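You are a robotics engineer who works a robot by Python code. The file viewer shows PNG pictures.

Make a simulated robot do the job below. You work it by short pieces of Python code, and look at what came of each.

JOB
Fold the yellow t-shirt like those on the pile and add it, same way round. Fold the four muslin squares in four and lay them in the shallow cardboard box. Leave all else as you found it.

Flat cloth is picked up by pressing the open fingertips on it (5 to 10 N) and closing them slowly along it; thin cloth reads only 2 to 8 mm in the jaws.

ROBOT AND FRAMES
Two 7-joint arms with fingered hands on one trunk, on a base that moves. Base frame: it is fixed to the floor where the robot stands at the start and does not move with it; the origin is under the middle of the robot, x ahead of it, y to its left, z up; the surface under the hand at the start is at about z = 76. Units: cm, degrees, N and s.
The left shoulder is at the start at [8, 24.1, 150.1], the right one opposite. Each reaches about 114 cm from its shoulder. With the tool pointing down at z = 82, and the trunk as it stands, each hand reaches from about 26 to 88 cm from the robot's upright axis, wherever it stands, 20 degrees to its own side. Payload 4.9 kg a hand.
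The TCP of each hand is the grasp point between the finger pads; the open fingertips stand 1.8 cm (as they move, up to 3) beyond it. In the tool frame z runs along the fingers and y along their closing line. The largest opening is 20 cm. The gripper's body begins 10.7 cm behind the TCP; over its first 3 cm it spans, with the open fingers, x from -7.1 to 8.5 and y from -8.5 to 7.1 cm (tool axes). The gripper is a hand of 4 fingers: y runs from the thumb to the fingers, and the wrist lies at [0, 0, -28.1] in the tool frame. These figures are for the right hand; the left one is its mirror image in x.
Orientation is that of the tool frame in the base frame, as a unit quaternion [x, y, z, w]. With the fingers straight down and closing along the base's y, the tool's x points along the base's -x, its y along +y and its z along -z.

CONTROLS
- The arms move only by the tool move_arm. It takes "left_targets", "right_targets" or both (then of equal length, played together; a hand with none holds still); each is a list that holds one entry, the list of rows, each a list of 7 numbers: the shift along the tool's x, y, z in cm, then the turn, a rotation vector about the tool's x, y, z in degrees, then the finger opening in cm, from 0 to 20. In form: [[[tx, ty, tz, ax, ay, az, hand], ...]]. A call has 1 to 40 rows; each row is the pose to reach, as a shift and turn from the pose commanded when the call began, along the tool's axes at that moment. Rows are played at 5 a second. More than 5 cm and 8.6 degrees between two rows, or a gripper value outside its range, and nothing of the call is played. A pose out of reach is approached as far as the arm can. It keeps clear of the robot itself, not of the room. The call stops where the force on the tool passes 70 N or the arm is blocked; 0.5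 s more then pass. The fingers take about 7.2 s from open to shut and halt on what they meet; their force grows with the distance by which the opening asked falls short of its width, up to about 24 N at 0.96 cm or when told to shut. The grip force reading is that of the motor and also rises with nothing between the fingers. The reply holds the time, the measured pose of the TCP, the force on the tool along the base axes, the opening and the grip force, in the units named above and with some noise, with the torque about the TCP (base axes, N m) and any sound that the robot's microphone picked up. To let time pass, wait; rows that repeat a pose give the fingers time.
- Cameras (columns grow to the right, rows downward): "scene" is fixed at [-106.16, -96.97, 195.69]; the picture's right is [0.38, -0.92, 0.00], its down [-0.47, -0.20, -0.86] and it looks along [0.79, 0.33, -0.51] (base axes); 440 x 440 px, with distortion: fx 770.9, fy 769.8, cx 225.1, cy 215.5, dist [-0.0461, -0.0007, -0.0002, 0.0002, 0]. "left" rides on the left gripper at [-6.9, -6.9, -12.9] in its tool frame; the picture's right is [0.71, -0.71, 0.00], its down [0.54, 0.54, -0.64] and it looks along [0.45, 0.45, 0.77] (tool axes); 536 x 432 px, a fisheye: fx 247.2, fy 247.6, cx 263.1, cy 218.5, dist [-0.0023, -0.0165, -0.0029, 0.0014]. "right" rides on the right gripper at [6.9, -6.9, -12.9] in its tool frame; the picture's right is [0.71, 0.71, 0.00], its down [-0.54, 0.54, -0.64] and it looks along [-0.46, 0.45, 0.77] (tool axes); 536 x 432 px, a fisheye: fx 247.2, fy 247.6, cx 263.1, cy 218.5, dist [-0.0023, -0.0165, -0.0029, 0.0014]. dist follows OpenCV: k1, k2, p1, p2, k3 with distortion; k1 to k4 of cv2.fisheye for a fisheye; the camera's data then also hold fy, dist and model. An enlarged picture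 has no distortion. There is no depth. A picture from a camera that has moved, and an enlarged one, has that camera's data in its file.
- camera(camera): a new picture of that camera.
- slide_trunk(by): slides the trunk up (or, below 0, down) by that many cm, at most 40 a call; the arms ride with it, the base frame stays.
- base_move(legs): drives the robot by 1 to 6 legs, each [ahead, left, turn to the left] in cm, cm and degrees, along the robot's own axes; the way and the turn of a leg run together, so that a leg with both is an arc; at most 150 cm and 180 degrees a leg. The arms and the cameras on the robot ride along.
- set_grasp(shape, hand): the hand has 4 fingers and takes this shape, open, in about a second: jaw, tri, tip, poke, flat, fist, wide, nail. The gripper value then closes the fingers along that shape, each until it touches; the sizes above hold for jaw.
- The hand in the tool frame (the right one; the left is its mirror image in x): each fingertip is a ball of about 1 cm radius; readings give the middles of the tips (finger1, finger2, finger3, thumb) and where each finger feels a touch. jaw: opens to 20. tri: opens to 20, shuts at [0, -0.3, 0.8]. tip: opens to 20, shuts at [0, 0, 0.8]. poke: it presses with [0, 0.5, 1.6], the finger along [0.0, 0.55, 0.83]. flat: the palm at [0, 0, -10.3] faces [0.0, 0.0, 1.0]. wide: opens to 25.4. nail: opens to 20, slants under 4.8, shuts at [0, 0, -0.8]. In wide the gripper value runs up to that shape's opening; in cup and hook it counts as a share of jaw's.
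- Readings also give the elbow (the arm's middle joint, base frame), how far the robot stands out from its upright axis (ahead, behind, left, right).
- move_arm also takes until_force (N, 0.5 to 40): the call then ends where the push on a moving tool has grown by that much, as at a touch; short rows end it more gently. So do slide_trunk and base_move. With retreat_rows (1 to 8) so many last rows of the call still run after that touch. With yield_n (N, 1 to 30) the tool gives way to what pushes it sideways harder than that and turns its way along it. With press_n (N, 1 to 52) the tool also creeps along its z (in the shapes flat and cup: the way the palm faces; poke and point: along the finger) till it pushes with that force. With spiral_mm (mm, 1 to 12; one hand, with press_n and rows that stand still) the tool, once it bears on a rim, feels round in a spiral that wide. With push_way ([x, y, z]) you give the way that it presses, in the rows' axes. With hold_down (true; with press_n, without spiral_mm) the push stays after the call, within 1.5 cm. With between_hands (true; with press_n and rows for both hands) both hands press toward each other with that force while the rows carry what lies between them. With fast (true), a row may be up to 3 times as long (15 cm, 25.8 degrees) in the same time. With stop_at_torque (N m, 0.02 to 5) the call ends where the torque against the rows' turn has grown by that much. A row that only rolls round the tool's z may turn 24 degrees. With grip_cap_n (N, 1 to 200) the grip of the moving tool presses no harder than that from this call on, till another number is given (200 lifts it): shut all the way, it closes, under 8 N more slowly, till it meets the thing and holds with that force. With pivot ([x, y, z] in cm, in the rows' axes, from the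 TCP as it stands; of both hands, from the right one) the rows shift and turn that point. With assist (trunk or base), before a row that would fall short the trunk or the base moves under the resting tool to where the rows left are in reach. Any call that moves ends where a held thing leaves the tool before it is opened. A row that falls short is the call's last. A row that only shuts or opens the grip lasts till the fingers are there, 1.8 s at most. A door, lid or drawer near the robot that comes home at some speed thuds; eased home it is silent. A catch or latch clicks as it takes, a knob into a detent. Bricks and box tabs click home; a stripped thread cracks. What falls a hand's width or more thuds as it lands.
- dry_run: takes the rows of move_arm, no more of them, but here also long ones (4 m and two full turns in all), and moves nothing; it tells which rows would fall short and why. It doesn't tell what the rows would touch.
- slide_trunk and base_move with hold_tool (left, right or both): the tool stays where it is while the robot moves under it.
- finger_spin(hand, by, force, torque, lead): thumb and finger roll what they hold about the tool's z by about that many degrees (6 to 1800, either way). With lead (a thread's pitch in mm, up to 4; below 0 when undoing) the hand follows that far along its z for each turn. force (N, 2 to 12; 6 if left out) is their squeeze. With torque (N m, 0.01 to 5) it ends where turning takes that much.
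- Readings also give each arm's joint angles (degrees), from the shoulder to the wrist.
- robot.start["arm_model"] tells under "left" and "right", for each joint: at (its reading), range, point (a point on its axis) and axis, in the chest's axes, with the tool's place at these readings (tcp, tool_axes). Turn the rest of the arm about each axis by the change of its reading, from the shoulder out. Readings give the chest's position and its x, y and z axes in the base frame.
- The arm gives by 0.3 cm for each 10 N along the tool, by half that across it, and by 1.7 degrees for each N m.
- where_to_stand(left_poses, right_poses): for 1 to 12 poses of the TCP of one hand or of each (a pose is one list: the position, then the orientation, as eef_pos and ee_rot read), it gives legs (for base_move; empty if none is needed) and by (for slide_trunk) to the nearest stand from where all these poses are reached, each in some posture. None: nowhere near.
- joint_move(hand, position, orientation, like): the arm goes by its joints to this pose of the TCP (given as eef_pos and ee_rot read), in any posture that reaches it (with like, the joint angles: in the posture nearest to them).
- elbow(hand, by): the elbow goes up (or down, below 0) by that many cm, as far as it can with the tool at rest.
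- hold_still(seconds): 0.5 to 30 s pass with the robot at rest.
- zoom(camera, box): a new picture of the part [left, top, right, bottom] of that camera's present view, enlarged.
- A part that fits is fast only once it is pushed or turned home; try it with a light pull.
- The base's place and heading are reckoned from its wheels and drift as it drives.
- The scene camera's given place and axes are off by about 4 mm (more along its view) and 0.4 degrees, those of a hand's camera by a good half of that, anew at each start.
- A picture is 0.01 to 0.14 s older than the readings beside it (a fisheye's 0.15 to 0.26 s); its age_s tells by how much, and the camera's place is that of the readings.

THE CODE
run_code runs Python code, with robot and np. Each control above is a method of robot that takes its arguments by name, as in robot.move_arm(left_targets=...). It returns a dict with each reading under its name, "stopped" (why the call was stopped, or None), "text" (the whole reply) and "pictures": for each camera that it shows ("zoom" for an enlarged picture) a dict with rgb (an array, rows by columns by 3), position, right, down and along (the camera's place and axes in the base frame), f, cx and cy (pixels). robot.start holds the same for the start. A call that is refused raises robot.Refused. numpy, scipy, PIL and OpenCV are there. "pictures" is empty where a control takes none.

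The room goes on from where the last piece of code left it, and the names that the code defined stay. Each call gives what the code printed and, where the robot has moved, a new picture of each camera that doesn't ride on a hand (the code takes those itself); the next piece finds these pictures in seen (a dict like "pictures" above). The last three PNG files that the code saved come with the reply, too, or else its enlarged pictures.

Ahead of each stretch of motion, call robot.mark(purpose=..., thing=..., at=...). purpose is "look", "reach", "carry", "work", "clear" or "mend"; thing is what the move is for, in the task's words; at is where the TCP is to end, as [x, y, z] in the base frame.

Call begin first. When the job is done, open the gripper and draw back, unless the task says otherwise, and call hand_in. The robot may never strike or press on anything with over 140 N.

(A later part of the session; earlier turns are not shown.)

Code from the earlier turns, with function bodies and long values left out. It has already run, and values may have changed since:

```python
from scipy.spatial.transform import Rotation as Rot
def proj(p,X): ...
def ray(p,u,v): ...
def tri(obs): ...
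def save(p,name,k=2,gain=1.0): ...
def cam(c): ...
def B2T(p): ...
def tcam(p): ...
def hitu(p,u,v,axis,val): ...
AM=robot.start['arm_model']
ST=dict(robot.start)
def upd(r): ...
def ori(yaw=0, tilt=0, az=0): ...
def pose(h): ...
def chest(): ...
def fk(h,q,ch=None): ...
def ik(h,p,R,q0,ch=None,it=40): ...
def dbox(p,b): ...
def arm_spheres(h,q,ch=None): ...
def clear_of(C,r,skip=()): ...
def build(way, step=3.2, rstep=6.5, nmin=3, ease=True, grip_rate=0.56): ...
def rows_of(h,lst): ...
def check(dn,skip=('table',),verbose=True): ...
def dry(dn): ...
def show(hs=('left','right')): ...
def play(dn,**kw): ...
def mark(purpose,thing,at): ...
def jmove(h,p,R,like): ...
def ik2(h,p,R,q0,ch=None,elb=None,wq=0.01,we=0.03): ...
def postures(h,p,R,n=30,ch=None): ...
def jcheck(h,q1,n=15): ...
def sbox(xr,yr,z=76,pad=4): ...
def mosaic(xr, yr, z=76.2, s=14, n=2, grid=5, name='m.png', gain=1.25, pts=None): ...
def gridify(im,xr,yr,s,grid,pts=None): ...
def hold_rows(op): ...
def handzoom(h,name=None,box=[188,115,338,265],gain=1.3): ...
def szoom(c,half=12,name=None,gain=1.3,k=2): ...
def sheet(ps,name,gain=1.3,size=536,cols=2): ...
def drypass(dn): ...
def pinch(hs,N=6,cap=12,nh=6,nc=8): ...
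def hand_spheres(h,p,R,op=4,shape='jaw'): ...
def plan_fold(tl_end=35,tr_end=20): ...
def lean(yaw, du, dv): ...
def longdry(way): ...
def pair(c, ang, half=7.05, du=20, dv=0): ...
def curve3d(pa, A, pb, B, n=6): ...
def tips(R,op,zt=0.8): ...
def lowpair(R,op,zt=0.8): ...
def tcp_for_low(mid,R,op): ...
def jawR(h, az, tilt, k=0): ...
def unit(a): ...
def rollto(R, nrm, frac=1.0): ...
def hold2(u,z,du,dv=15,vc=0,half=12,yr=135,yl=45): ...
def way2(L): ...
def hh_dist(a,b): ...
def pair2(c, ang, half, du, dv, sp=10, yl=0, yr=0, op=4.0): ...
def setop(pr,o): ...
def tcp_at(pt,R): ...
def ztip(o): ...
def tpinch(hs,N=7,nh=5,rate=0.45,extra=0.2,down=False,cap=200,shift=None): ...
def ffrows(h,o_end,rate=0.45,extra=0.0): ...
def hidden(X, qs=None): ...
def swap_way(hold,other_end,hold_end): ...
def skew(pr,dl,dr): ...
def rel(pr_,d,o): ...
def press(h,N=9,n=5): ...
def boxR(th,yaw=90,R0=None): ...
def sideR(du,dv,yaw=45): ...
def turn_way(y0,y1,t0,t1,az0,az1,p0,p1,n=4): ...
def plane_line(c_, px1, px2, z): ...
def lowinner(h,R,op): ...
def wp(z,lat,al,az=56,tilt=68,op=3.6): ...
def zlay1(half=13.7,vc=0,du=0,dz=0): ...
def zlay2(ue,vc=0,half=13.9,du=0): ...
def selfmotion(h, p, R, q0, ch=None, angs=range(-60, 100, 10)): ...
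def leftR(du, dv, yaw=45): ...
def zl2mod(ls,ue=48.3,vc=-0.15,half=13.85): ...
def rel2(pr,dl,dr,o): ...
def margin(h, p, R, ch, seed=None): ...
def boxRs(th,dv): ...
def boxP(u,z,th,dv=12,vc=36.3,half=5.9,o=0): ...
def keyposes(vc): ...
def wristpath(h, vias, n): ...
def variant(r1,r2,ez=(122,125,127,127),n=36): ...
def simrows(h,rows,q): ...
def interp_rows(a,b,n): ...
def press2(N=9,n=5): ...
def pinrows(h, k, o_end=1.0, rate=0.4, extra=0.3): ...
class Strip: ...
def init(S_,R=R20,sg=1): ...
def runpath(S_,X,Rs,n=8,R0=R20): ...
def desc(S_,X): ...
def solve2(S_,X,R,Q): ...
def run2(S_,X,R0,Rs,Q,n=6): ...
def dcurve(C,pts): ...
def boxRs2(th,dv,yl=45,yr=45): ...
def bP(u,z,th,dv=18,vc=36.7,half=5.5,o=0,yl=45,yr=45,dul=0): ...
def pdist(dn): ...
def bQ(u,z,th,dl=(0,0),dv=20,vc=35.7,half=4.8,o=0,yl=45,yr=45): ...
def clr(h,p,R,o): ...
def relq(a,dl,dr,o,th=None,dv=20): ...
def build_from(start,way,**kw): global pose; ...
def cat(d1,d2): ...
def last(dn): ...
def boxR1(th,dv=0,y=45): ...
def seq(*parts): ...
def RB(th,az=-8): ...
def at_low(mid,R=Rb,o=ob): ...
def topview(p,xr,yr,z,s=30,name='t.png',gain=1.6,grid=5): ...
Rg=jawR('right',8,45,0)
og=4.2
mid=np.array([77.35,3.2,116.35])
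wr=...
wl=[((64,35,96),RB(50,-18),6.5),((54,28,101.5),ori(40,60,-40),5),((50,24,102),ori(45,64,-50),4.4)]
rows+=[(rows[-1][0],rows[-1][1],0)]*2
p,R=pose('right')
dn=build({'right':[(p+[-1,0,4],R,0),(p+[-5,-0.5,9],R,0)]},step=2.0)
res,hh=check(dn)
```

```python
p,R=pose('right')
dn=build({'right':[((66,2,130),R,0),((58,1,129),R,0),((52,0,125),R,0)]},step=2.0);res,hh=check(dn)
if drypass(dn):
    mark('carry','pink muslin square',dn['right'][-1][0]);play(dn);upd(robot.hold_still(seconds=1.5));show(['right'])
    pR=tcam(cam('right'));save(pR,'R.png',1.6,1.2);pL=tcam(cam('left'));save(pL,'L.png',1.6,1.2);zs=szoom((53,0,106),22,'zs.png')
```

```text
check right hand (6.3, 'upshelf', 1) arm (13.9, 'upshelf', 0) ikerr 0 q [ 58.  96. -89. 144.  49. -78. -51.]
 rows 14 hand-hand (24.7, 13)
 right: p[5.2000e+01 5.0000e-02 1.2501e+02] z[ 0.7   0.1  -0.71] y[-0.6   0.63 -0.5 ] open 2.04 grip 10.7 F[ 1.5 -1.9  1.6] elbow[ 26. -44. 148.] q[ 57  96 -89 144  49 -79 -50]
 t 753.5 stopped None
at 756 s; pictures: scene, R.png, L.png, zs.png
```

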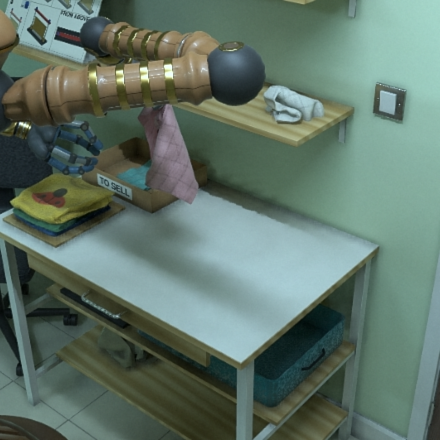

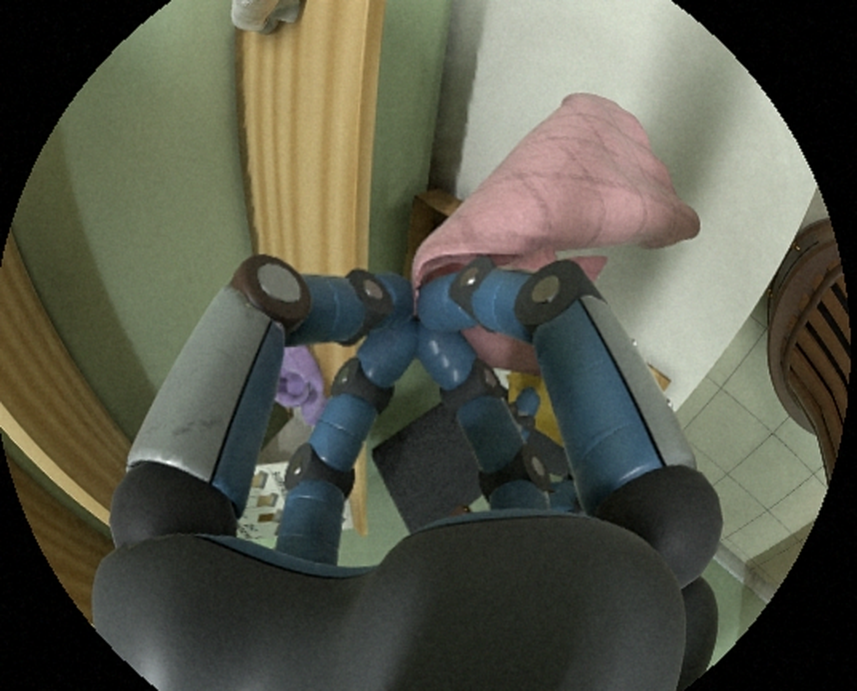

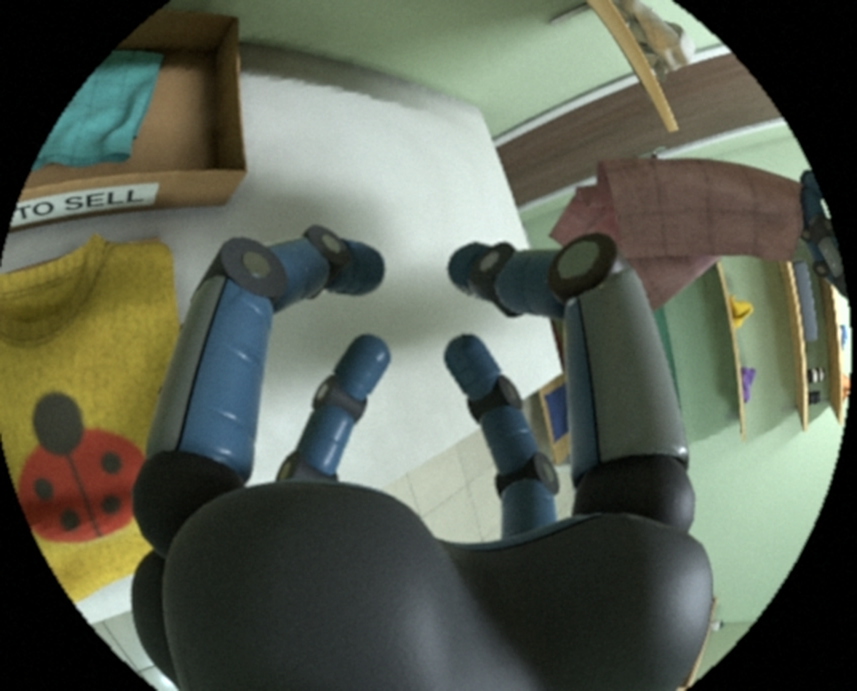

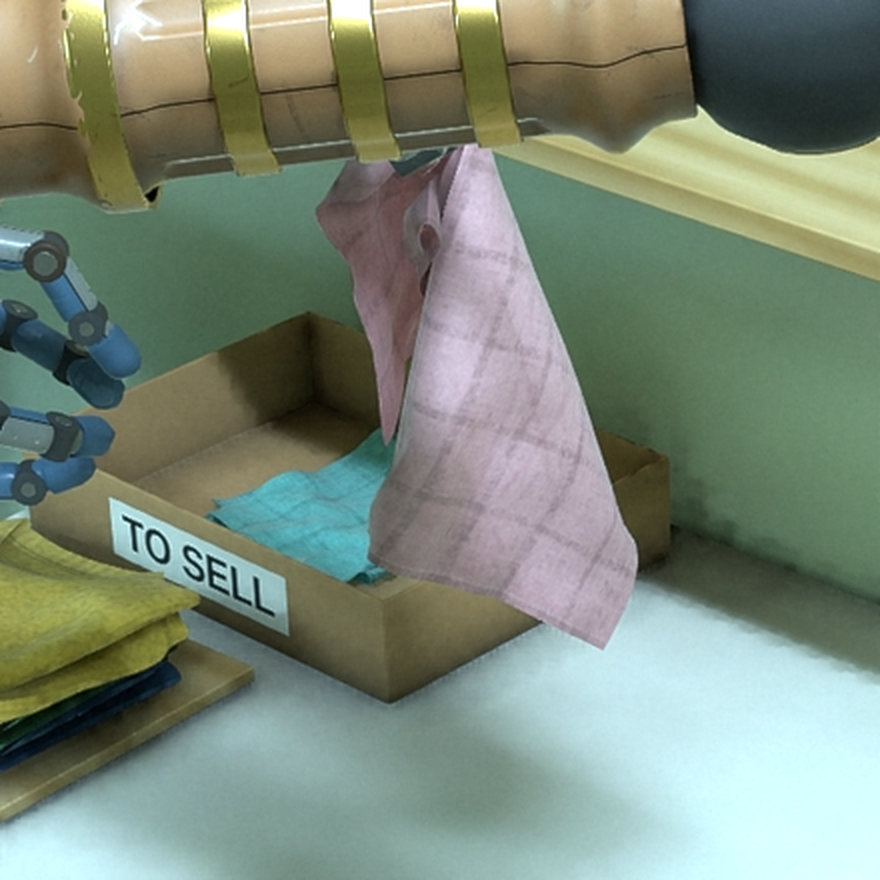

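```python
zl=handzoom('left','zl.png',box=[330,60,510,240],gain=1.9)
zr=handzoom('right','zr.png',box=[250,45,450,245],gain=1.3)
for a in [(602,648),(388,445),(316,212),(368,558)]:
    for b in [(550,237),(598,160),(655,305),(578,188)]:
        X,e=tri([(zs,a[0]/2,a[1]/2),(pL,b[0]/1.6,b[1]/1.6)])
        if e[0]<1.0:print(a,b,X,e,(proj(pR,[X])*1.6).round())
```

```text
(602, 648) (550, 237) [56.19 -7.55 95.42] [0.01, 0.01] [[621. 116.]]
(602, 648) (655, 305) [ 45.1  -17.15 103.67] [0.21, 0.21] [[755.  61.]]
at 758 s; pictures: zl.png, zr.png
```

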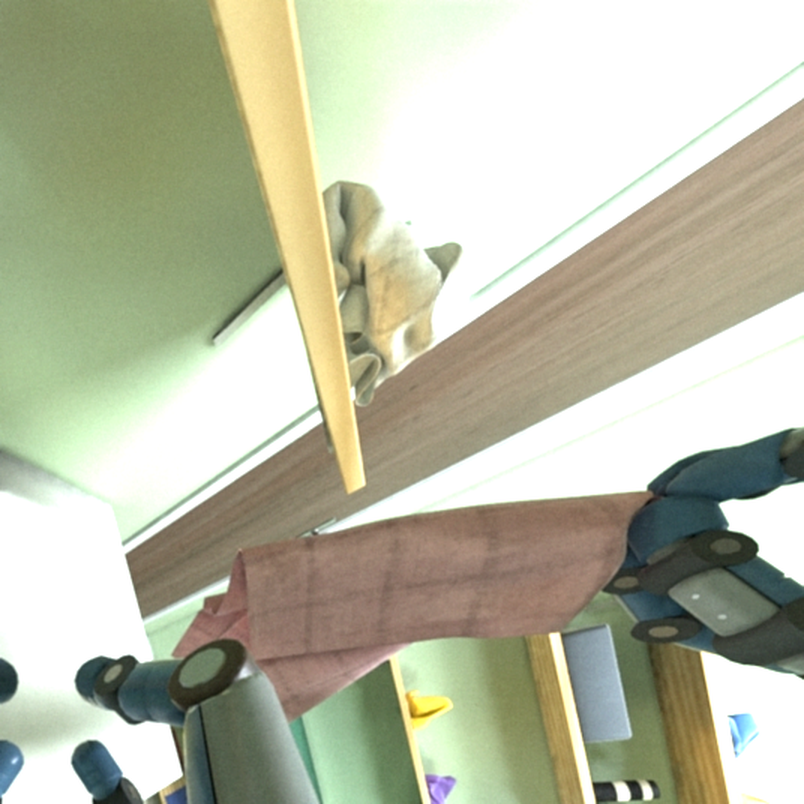

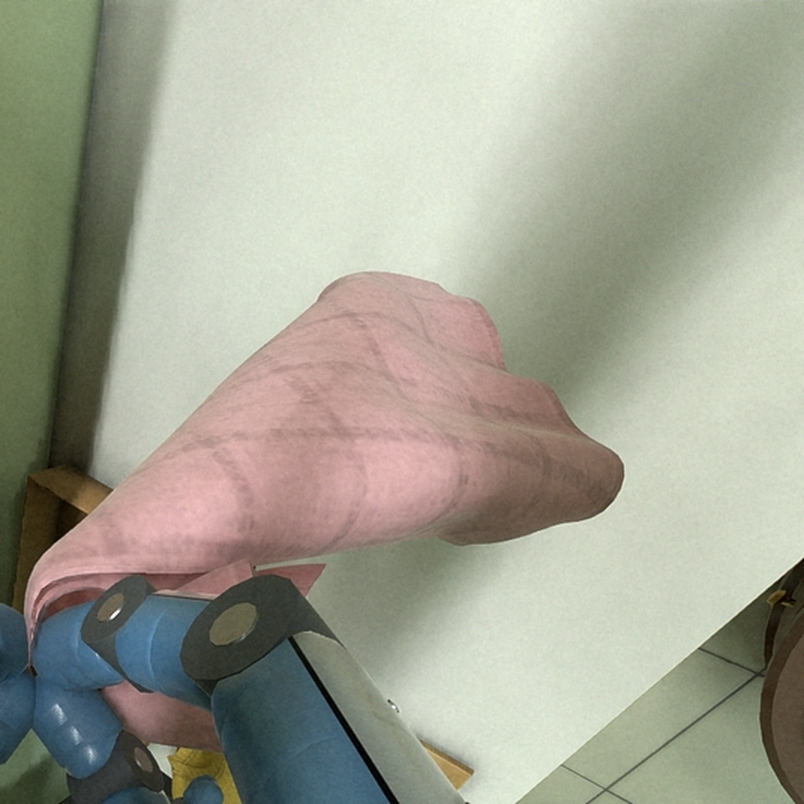

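```python
k=1.5
for a in [(388,445),(316,212),(368,558),(430,290)]:
    for b in [(327,566),(250,560),(620,470),(440,537),(160,745)]:
        X,e=tri([(zs,a[0]/2,a[1]/2),(zr,b[0]/k,b[1]/k)])
        if e[0]<0.7:print(a,b,X,e,(proj(zl,[X])*k).round())
zs2=szoom((53,2,110),10,'zs.png',1.5)
zl2=handzoom('left','zl.png',box=[335,85,455,205],gain=2.0)
```

```text
(388, 445) (327, 566) [ 51.24   2.39 105.9 ] [0.21, 0.21] [[257. 659.]]
(388, 445) (250, 560) [ 55.67   5.97 102.89] [0.38, 0.38] [[190. 620.]]
(388, 445) (620, 470) [ 43.87  -5.64 111.29] [0.3, 0.3] [[370. 716.]]
(388, 445) (440, 537) [ 47.32  -1.68 108.72] [0.09, 0.09] [[318. 691.]]
(316, 212) (160, 745) [ 50.99   6.27 117.8 ] [0.31, 0.31] [[505. 582.]]
(368, 558) (327, 566) [53.41  6.54 97.1 ] [0.27, 0.27] [[131. 672.]]
(368, 558) (250, 560) [59.37 11.47 92.74] [0.51, 0.51] [[ 43. 627.]]
(368, 558) (620, 470) [ 43.75  -4.11 104.72] [0.39, 0.39] [[280. 736.]]
(368, 558) (440, 537) [ 48.23   1.1  101.13] [0.11, 0.11] [[212. 708.]]
(430, 290) (327, 566) [ 48.69  -3.16 117.02] [0.48, 0.48] [[461. 635.]]
(430, 290) (250, 560) [ 51.32  -1.09 115.39] [0.13, 0.13] [[422. 607.]]
(430, 290) (620, 470) [ 44.23  -7.9  119.91] [0.15, 0.15] [[524. 679.]]
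(430, 290) (440, 537) [ 46.34  -5.54 118.52] [0.4, 0.4] [[495. 659.]]
at 758 s; pictures: zs.png, zl.png
```

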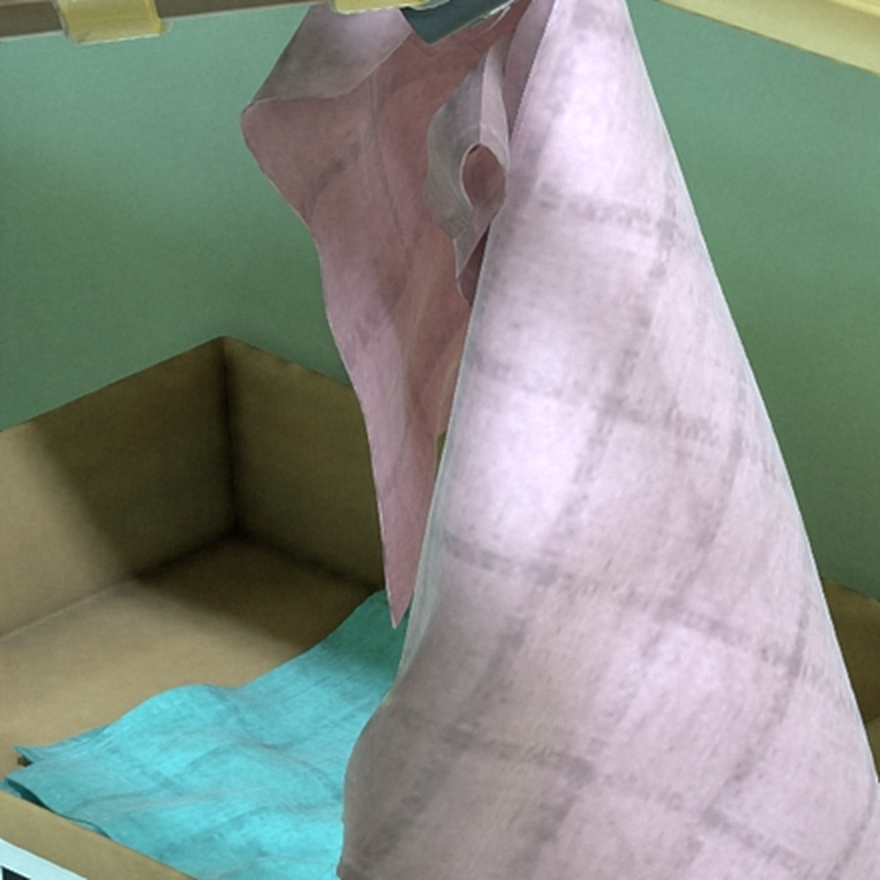

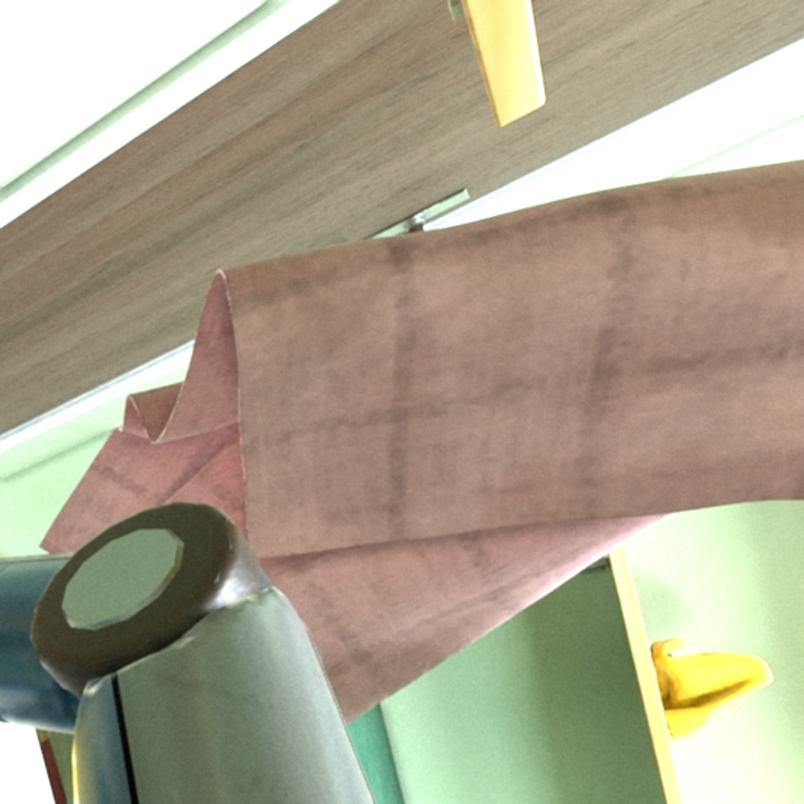

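```python
print('vert hem');curve3d(zs2,np.array([(394,628),(383,540),(365,410),(335,340),(318,240),(243,118)])/2,zl2,np.array([(230,563),(260,559),(400,541),(560,522),(665,514),(800,498)])/1.5,7)
print('bottom hem');curve3d(zl2,np.array([(246,545),(240,420),(236,340),(222,270)])/1.5,zs2,np.array([(394,628),(420,560),(436,470),(445,435),(470,400)])/2,5)
zr2=handzoom('right','zr.png',box=[310,130,400,220],gain=1.5)
```

```text
vert hem
[197. 314.] 10 (array([ 51.2 ,   2.17, 105.94]), [0.01, 0.01])
[191. 269.] 38 (array([ 50.64,   1.8 , 108.58]), [0.01, 0.01])
[185. 225.] 69 (array([ 50.06,   1.45, 111.17]), [0.01, 0.01])
[173. 182.] 100 (array([ 49.49,   1.54, 113.48]), [0.01, 0.01])
[162. 138.] 136 (array([ 48.93,   1.48, 115.83]), [0.01, 0.01])
[145.  97.] 149 (array([ 49.04,   2.71, 116.91]), [0.49, 0.49])
[122.  59.] 149 (array([ 49.44,   4.75, 117.33]), [1.18, 1.18])
bottom hem
[164. 363.] 0 (array([ 51.76,   2.71, 105.56]), [0.01, 0.01])
[162. 317.] 42 (array([ 53.68,   3.7 , 106.16]), [0.01, 0.01])
[160. 271.] 82 (array([ 55.41,   4.9 , 106.78]), [0.01, 0.01])
[157. 225.] 116 (array([ 56.97,   5.95, 107.3 ]), [0.01, 0.01])
[148. 180.] 145 (array([ 58.57,   6.66, 107.54]), [0.01, 0.01])
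at 758 s; pictures: zr.png
```

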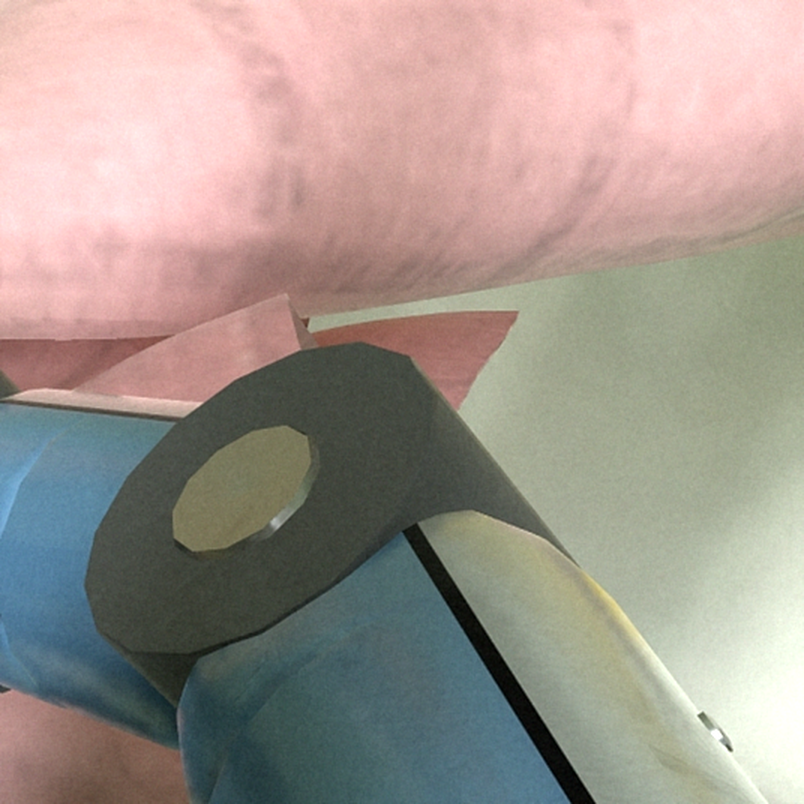

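```python
C=np.array([51.3,2.3,105.8]);hem=unit(np.array([0.82,0.53,0.22]));up=unit(np.array([-0.22,-0.15,0.96]))
P=C+1.9*hem+1.8*up;print(P.round(2))
for az,t in [(0,70),(-8,70),(-8,62),(-15,66)]:
    R=jawR('left',az,t,0);ax=R.apply([0,0,1]);d=unit(np.array([np.cos(np.radians(az+12)),np.sin(np.radians(az+12)),0]))
    w=[((45,12,106),jawR('left',az-18,t,-0.4),5),(P-0.8*ax-6.5*d+[0,0.6,0],R,5.4),(P-0.8*ax,R,5.4)]
    dn=build({'left':w},step=2.2);print(az,t);check(dn);print((w[-1][0]+tips(R,5.4)).round(1).tolist())
```

```text
[ 52.46   3.04 107.95]
0 70
 check left hand (12.3, 'pile', 0) arm (25.3, 'chair', 0) ikerr 0 q [  84.   -9. -133.  116.  -54.  -68.  -95.]
 rows 19 hand-hand (7.3, 18)
[[53.4, 0.4, 110.4], [51.6, 0.4, 105.5], [51.6, 5.7, 105.5], [53.4, 5.7, 110.4]]
-8 70
 check left hand (12.3, 'pile', 0) arm (25.1, 'chair', 0) ikerr 0 q [  84.   -5. -131.  120.  -44.  -64. -101.]
 rows 19 hand-hand (7.2, 18)
[[53.0, 0.3, 110.4], [51.2, 0.6, 105.5], [51.9, 5.8, 105.5], [53.7, 5.5, 110.4]]
-8 62
 check left hand (12.4, 'pile', 0) arm (25.2, 'chair', 0) ikerr 0 q [  70.  -17. -110.  121.  -40.  -66. -117.]
 rows 19 hand-hand (5.3, 18)
[[53.3, 0.3, 110.3], [50.9, 0.6, 105.6], [51.6, 5.8, 105.6], [54.0, 5.5, 110.3]]
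-15 66
 check left hand (12.4, 'pile', 0) arm (25.0, 'chair', 0) ikerr 0 q [  75.   -6. -118.  124.  -31.  -64. -114.]
 rows 19 hand-hand (6.1, 18)
[[52.8, 0.2, 110.3], [50.8, 0.8, 105.6], [52.1, 5.8, 105.6], [54.2, 5.3, 110.3]]
at 758 s; pictures: none, as the robot has not moved
```

```python
def simq(dn,q0=None,every=4,verbose=True):
    out={}
    for h in dn:
        q=np.array((q0 or {}).get(h,ST[h+'_joint angles']),float);rg=np.array(AM[h]['range']);mm=99;em=0;log=[]
        for i,(p_,R_,o_) in enumerate(dn[h]):
            q,e=ik(h,p_,R_,q);mm=min(mm,np.minimum(q-rg[:,0],rg[:,1]-q).min());em=max(em,e)
            if i%every==every-1 or i==len(dn[h])-1: log.append(np.round(q).astype(int).tolist())
        out[h]=q
        if verbose: print(' sim',h,'margin',round(mm),'err',round(em,1),log)
    return out
az,t=-8,68;R=jawR('left',az,t,0);ax=R.apply([0,0,1]);d=unit(np.array([np.cos(np.radians(az+14)),np.sin(np.radians(az+14)),0]))
w=[((45,12,106),jawR('left',az-18,t,-0.4),5),(P-0.8*ax-6.5*d+[0,0.6,0],R,5.4),(P-0.8*ax,R,5.4)]
dn=build({'left':w},step=2.2);q1=simq(dn)
print(fk('left',q1['left'])[2].round(0) if hasattr(fk('left',q1['left'])[2],'round') else np.round(fk('left',q1['left'])[2]))
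d2=build_from(last(dn),{'left':[((52,8,125),jawR('left',-25,55,0),0)]});simq(d2,q1)
```

```text
 sim left margin 9 err 0.0 [[74, 50, -125, 136, -5, -46, -125], [73, 29, -129, 136, -23, -65, -121], [73, 10, -130, 130, -38, -71, -108], [74, 0, -130, 125, -46, -73, -96], [79, -7, -126, 121, -42, -65, -104]]
[[ -2.  40. 154.]
 [ -2.  40. 143.]
 [ -3.  38. 130.]
 [ -0.  32.  99.]
 [  9.  22. 103.]
 [ 26.   7. 119.]
 [ 32.   6. 116.]]
 sim left margin 5 err 0.0 [[85, -13, -125, 128, -30, -73, -124], [94, -24, -126, 134, -22, -86, -144], [102, -35, -129, 136, -21, -99, -157]]
at 758 s; pictures: none, as the robot has not moved
```

```python
pr,Rr=pose('right')
for (tu,tv,dy) in [(58,14,0),(58,14,-15),(58,12,-25),(58,8,-35)]:
    Rz=Rot.from_euler('z',dy,degrees=True);p2=np.array([tu,tv,124.]);P2=p2+Rz.apply(P-pr)
    az,t=-8+dy,68;R=jawR('left',az,t,0);ax=R.apply([0,0,1]);d=unit(np.array([np.cos(np.radians(az+14)),np.sin(np.radians(az+14)),0]))
    dn=build({'left':[(P2-0.8*ax-9*d+[0,1.5,0],R,5.4)],'right':[(p2,Rz*Rr,0)]},step=2.2);print(tu,tv,dy,P2.round(1));q1=simq(dn,every=99);print(np.round(fk('left',q1['left'])[2][3]),np.round(fk('right',q1['right'])[2][3]))
```

```text
58 14 0 [ 58.5  17.  106.9]
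 sim left margin 6 err 0.0 [[97, 16, -141, 136, -31, -68, -97]]
 sim right margin 4 err 0.0 [[35, 95, -92, 128, 48, -83, -45]]
[-1. 49. 99.] [ 37. -30. 147.]
58 14 -15 [ 59.2  16.8 106.9]
 sim left margin 9 err 0.0 [[91, 29, -128, 138, -7, -56, -104]]
 sim right margin 4 err 0.0 [[27, 95, -92, 125, 50, -96, -32]]
[  0.  59. 102.] [ 39. -25. 147.]
58 12 -25 [ 59.7  14.5 106.9]
 sim left margin 12 err 0.0 [[83, 38, -119, 135, 6, -48, -106]]
 sim right margin 4 err 0.0 [[26, 95, -92, 122, 52, -103, -25]]
[  4.  65. 106.] [ 40. -24. 147.]
58 8 -35 [ 60.1  10.2 106.9]
 sim left margin 16 err 0.0 [[72, 47, -113, 131, 16, -40, -106]]
 sim right margin 4 err 0.0 [[27, 95, -92, 121, 54, -108, -19]]
[ 11.  69. 111.] [ 40. -24. 147.]
at 758 s; pictures: none, as the robot has not moved
```

```python
dy=-28;Rz=Rot.from_euler('z',dy,degrees=True);p2=np.array([58,11,124.]);P2=p2+Rz.apply(P-pr)
az,t=-6+dy,68;R=jawR('left',az,t,0);ax=R.apply([0,0,1]);d=unit(np.array([np.cos(np.radians(az+10)),np.sin(np.radians(az+10)),0]))
dn=build({'left':[(P2-0.8*ax-9*d+[0,1.5,0],R,5.2)],'right':[(p2,Rz*Rr,0)]},step=1.6);res,hh=check(dn)
if hh[0]>2 and drypass(dn):
    mark('reach','pink muslin square',dn['left'][-1][0]);play(dn);upd(robot.hold_still(seconds=1.0));show()
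    pL=tcam(cam('left'));save(pL,'L.png',1.6,1.4);zs=szoom((58,11,108),13,'zs.png',1.4);zl=handzoom('left','zl.png',box=[170,90,350,270],gain=1.7)
    C2=p2+Rz.apply(C-pr);print(C2.round(1),proj(zs,[C2])*2,proj(zl,[C2])*1.5)
```

```text
check left hand (12.2, 'pile', 0) arm (24.1, 'chair', 0) ikerr 0 q [  81.   39. -118.  134.    7.  -47. -106.]
 check right hand (12.9, 'shelf', 9) arm (23.7, 'upshelf', 9) ikerr 0 q [  26.   95.  -92.  122.   52. -105.  -23.]
 rows 10 hand-hand (10.7, 9)
 left: p[ 50.98  19.06 107.21] z[ 0.77 -0.52 -0.37] y[-0.61 -0.44 -0.66] open 5.19 grip 0.1 F[-3.1  3.   0.6] elbow[  5.  65. 107.] q[  83   38 -118  135    8  -47 -107]
 right: p[ 58.05  10.99 123.99] z[ 0.67 -0.24 -0.71] y[-0.23  0.83 -0.5 ] open 1.41 grip 11.0 F[-0.8 -4.1  2. ] elbow[ 40. -23. 151.] q[  25  101  -95  122   56 -101  -19]
 t 762.2 stopped None
[ 58.4  13.3 104.8] [[404.66668299 517.63773847]] [[465.80045282 325.12712749]]
at 764 s; pictures: scene, L.png, zs.png, zl.png
```

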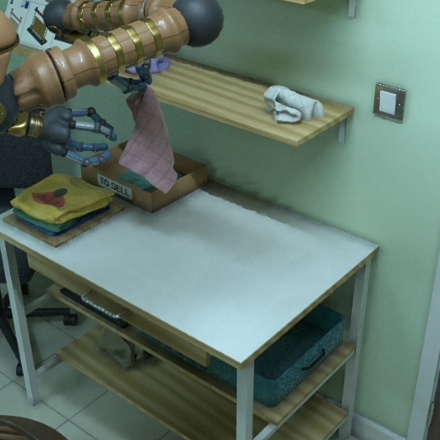

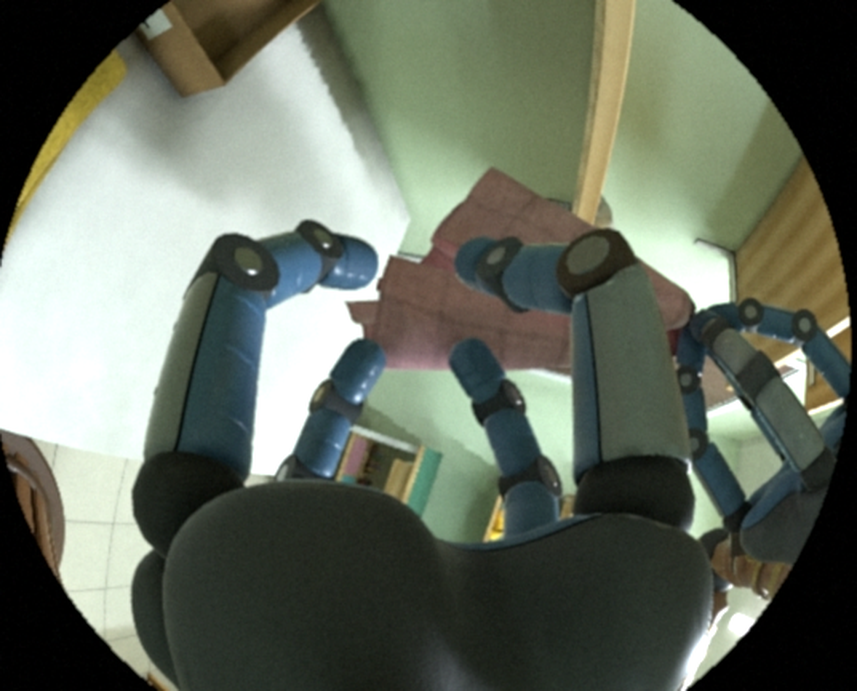

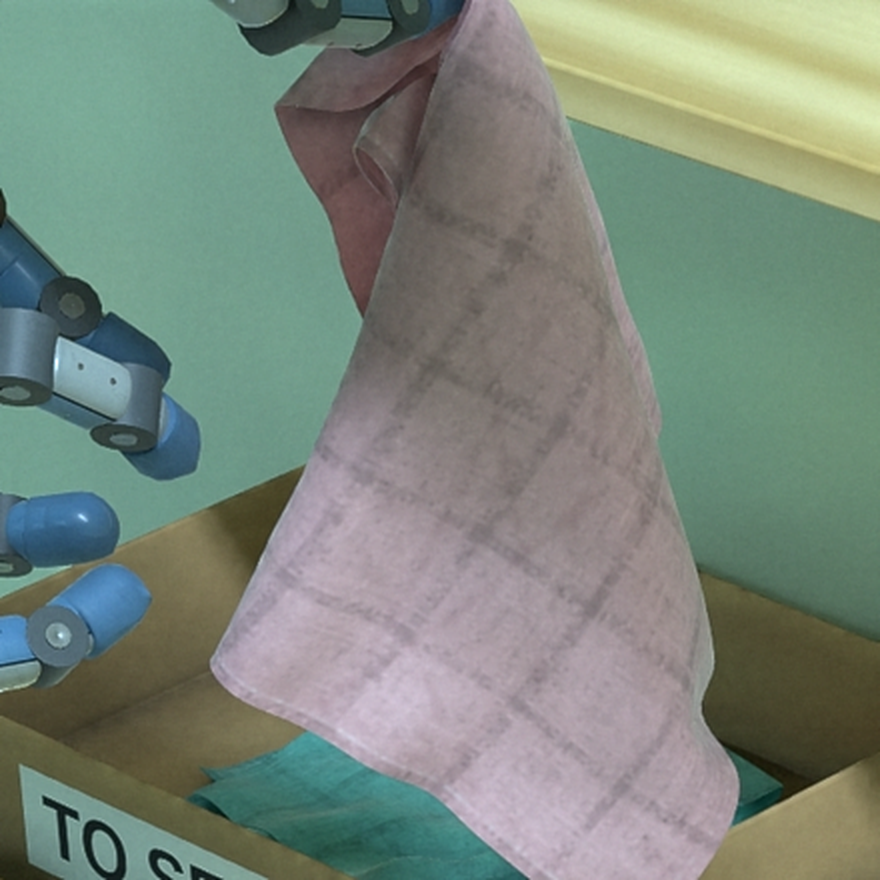

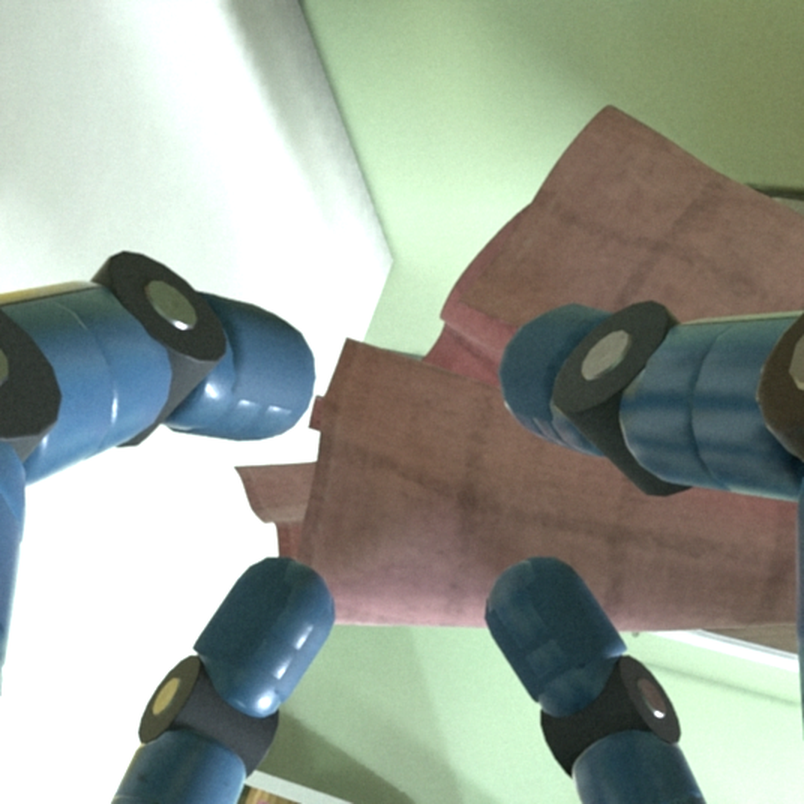

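```python
zr=handzoom('right','zr.png',box=[290,70,450,230],gain=1.5)
zl2=handzoom('left','zl.png',box=[225,95,335,205],gain=2.0)
for X in [(58.2,13.2,104.2),(55.1,13.7,100.1),(58.2,2.4,94.4)]: print(X,(proj(zr,[X])*1.5).round(),(proj(zl2,[X])*1.5).round())
```

```text
(58.2, 13.2, 104.2) [[303. 524.]] [[317. 470.]]
(55.1, 13.7, 100.1) [[436. 502.]] [[ -1. 583.]]
(58.2, 2.4, 94.4) [[406. 168.]] [[ 11. 655.]]
at 764 s; pictures: zr.png, zl.png
```

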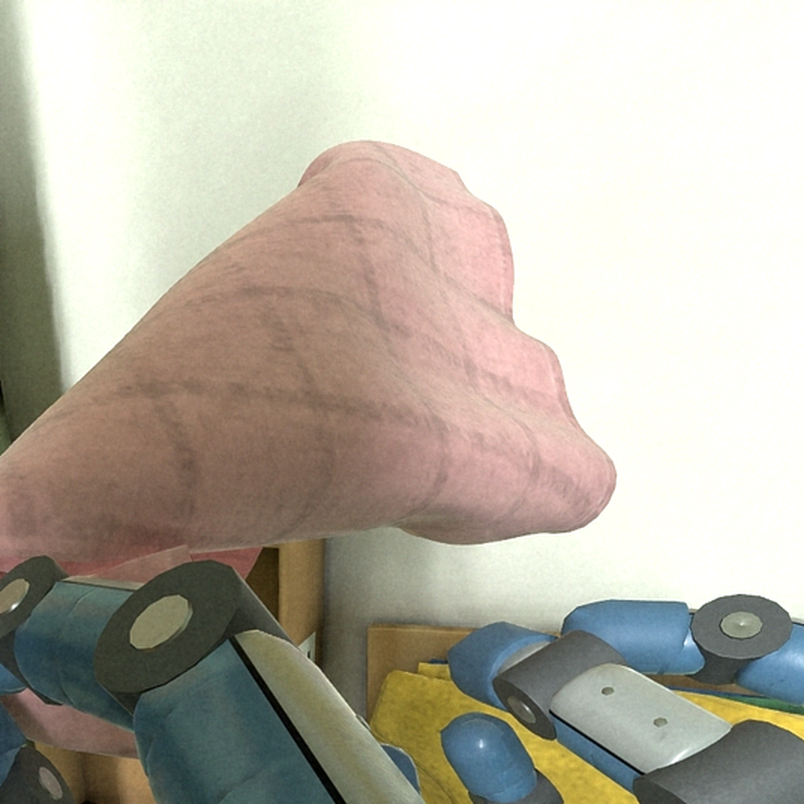

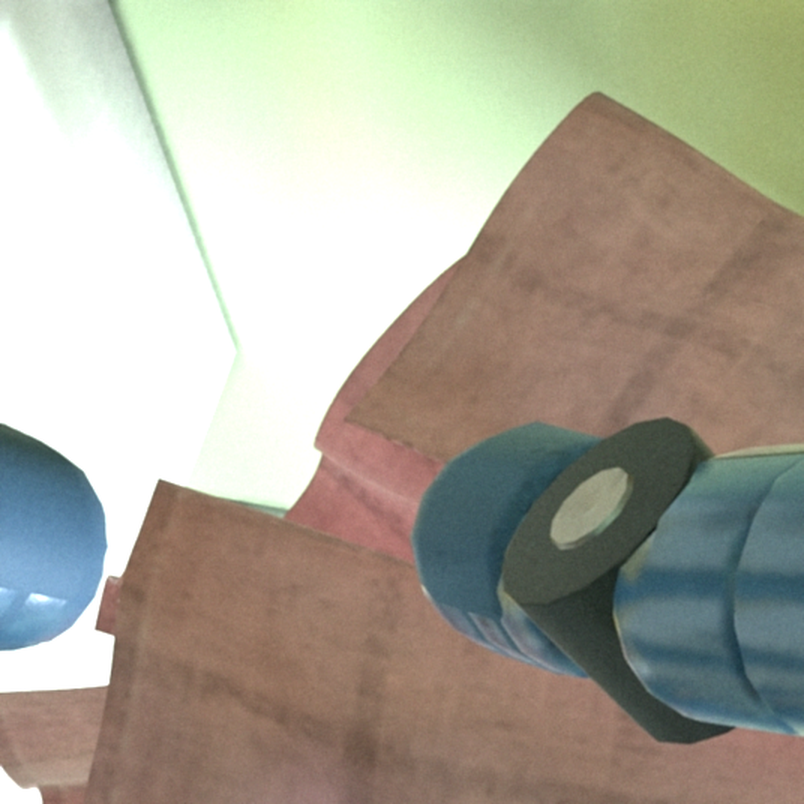

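```python
k=1.5
print('P1',tri([(zl2,343/k,420/k),(zr,263/k,548/k)]))
for uv in [(343,420),(440,462),(160,481),(285,517),(410,560),(597,93),(467,255)]:
    o,d=ray(zl2,uv[0]/k,uv[1]/k);print(uv,[(o+d*(v-o[1])/d[1]).round(1).tolist() for v in (14,12,10,8)])
curve3d(zr,np.array([(615,480),(590,520),(540,535),(470,544),(400,527)])/k,zl,np.array([(290,625),(300,560),(320,450),(335,380),(347,340)])/k,5)
```

```text
P1 (array([ 59.14,  13.78, 104.66]), [0.36, 0.36])
(343, 420) [[58.6, 14.0, 104.6], [59.9, 12.0, 103.9], [61.1, 10.0, 103.1], [62.3, 8.0, 102.4]]
(440, 462) [[58.2, 14.0, 106.2], [59.4, 12.0, 105.7], [60.6, 10.0, 105.1], [61.8, 8.0, 104.5]]
(160, 481) [[57.1, 14.0, 102.2], [58.2, 12.0, 101.2], [59.3, 10.0, 100.2], [60.3, 8.0, 99.2]]
(285, 517) [[56.9, 14.0, 104.3], [58.0, 12.0, 103.5], [59.0, 10.0, 102.7], [60.1, 8.0, 101.9]]
(410, 560) [[56.6, 14.0, 106.3], [57.6, 12.0, 105.7], [58.6, 10.0, 105.1], [59.7, 8.0, 104.5]]
(597, 93) [[64.9, 14.0, 106.8], [66.8, 12.0, 106.2], [68.6, 10.0, 105.7], [70.5, 8.0, 105.2]]
(467, 255) [[61.7, 14.0, 105.6], [63.3, 12.0, 105.0], [64.8, 10.0, 104.3], [66.3, 8.0, 103.7]]
[410. 320.] 0 (array([ 49.89,  12.6 , 102.76]), [0.09, 0.09])
[385. 349.] 15 (array([ 50.48,  13.77, 103.13]), [0.01, 0.01])
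[346. 359.] 48 (array([ 51.92,  14.21, 103.02]), [0.01, 0.01])
[306. 361.] 85 (array([ 53.63,  14.38, 102.78]), [0.01, 0.01])
[267. 351.] 120 (array([ 55.58,  13.97, 102.3 ]), [0.01, 0.01])
at 764 s; pictures: none, as the robot has not moved
```

```python
P=np.array([60.4,13.8,106.6]);R=jawR('left',-43,72,0);ax=R.apply([0,0,1]);T=P-0.8*ax
w=[(T+[-4.2,4.9,0.2],R,4.7),(T+[-1.7,2.4,0],R,4.7),(T,R,4.7)]
dn=build({'left':w},step=1.2);res,hh=check(dn)
if hh[0]>2 and drypass(dn):
    mark('reach','pink muslin square',T);play(dn);upd(robot.hold_still(seconds=0.6));show(['left'])
    zl=handzoom('left','zl.png',gain=1.9);zr=handzoom('right','zr.png',box=[290,90,450,250],gain=1.5)
```

```text
check left hand (6.8, 'shelf', 11) arm (24.1, 'chair', 10) ikerr 0 q [  62.   44. -103.  119.   20.  -33. -111.]
 rows 12 hand-hand (7.7, 11)
 left: p[ 59.82  14.29 106.85] z[ 0.7  -0.65 -0.31] y[-0.64 -0.37 -0.67] open 4.74 grip 0.0 F[-1.5  2.9  0.1] elbow[ 15.  65. 110.] q[  63   44 -104  119   20  -33 -110]
 t 767.7 stopped None
at 768 s; pictures: scene, zl.png, zr.png
```

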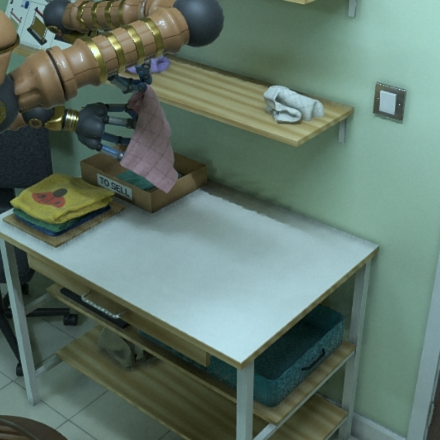

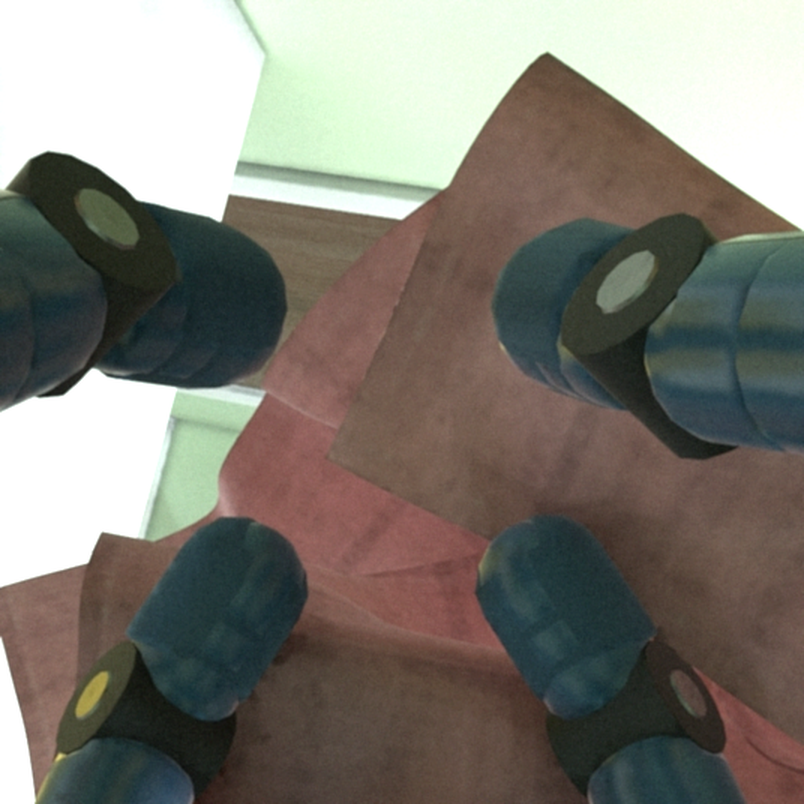

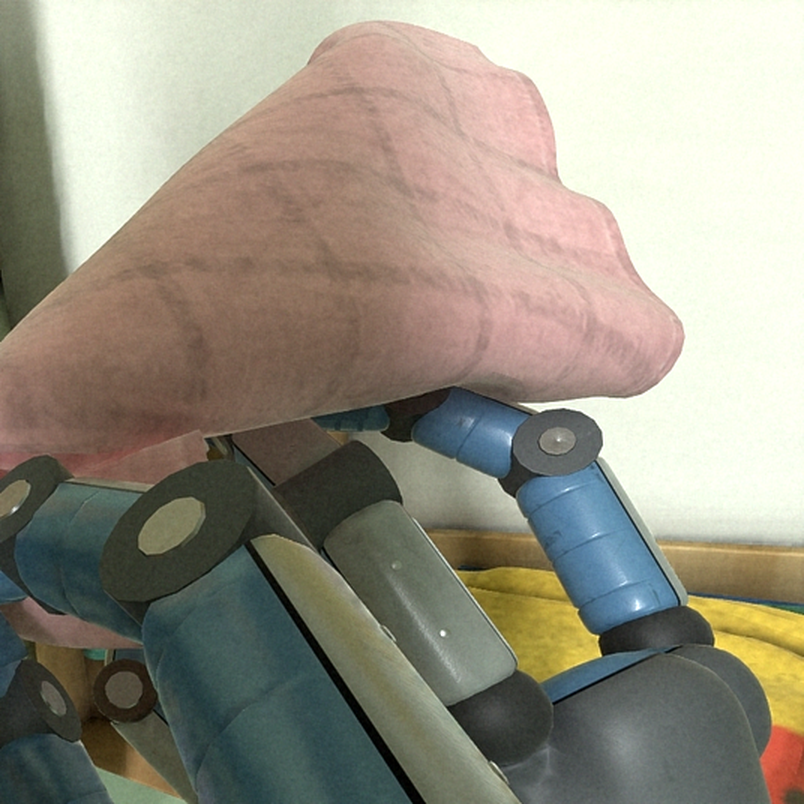

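```python
k=1.5
print('P1',tri([(zl2,343/k,420/k),(zl,327/k,458/k)]))
print('fold',tri([(zl2,597/k,93/k),(zl,547/k,53/k)]))
print('P2',tri([(zl2,160/k,481/k),(zl,101/k,533/k)]))
print('inner',tri([(zl2,315/k,445/k),(zl,264/k,390/k)]))
p,R=pose('left');print((p+tips(R,4.7)).round(1),(proj(zl,p+tips(R,4.7))*k).round())
for uv in [(327,458),(490,537),(700,660),(800,745)]:
    o,d=ray(zl,uv[0]/k,uv[1]/k);print(uv,[(o+d*t).round(1).tolist() for t in (16,17,18,19,20)])
```

```text
P1 (array([ 60.88,  10.25, 103.79]), [0.54, 0.54])
fold (array([ 69.15,   9.4 , 105.93]), [0.37, 0.37])
P2 (array([ 58.76,  10.86, 100.76]), [0.13, 0.13])
inner (array([ 62.8 ,   6.07, 101.26]), [0.01, 0.01])
[[ 59.3  11.6 108.9]
 [ 58.2  12.5 104.4]
 [ 61.4  16.  104.3]
 [ 62.5  15.  108.8]] [[557. 593.]
 [245. 593.]
 [214. 314.]
 [587. 314.]]
(327, 458) [[60.1, 14.8, 105.9], [60.3, 13.9, 105.6], [60.4, 12.9, 105.2], [60.6, 12.0, 104.9], [60.8, 11.1, 104.6]]
(490, 537) [[59.6, 14.2, 108.1], [59.7, 13.2, 108.0], [59.9, 12.2, 107.8], [60.0, 11.3, 107.6], [60.1, 10.3, 107.5]]
(700, 660) [[58.6, 13.9, 111.1], [58.7, 12.9, 111.1], [58.8, 11.9, 111.1], [58.8, 10.9, 111.2], [58.9, 9.9, 111.2]]
(800, 745) [[57.9, 13.9, 112.5], [57.9, 12.9, 112.6], [57.9, 11.9, 112.7], [57.9, 10.9, 112.8], [57.9, 9.9, 112.9]]
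at 768 s; pictures: none, as the robot has not moved
```

```python
T,R=pose('left');R2=jawR('left',-38,74,0)
w=[(T+[-2.0,2.6,-0.1],R,5.0),(T+[-3.2,2.0,-0.3],R,5.2),(T+[-2.6,0.0,-0.4],R2,5.2),(T+[-1.0,-0.5,-0.4],R2,5.2)]
dn=build({'left':w},step=0.9);res,hh=check(dn)
if hh[0]>2 and drypass(dn):
    mark('mend','pink muslin square',w[-1][0]);play(dn);upd(robot.hold_still(seconds=0.6));show(['left'])
    zl_prev=zl;zl=handzoom('left','zl.png',gain=1.9);zr=handzoom('right','zr.png',box=[290,90,450,250],gain=1.5)
```

```text
check left hand (7.0, 'shelf', 0) arm (23.7, 'pile', 11) ikerr 0 q [  67.   35. -105.  121.   10.  -36. -110.]
 rows 12 hand-hand (7.9, 0)
 left: p[ 58.84  13.76 106.43] z[ 0.76 -0.59 -0.28] y[-0.59 -0.43 -0.69] open 5.1 grip 0.1 F[-2.6  3.   0.7] elbow[ 11.  61. 106.] q[  68   35 -106  121   11  -36 -112]
 t 771.8 stopped None
at 772 s; pictures: scene, zl.png, zr.png
```

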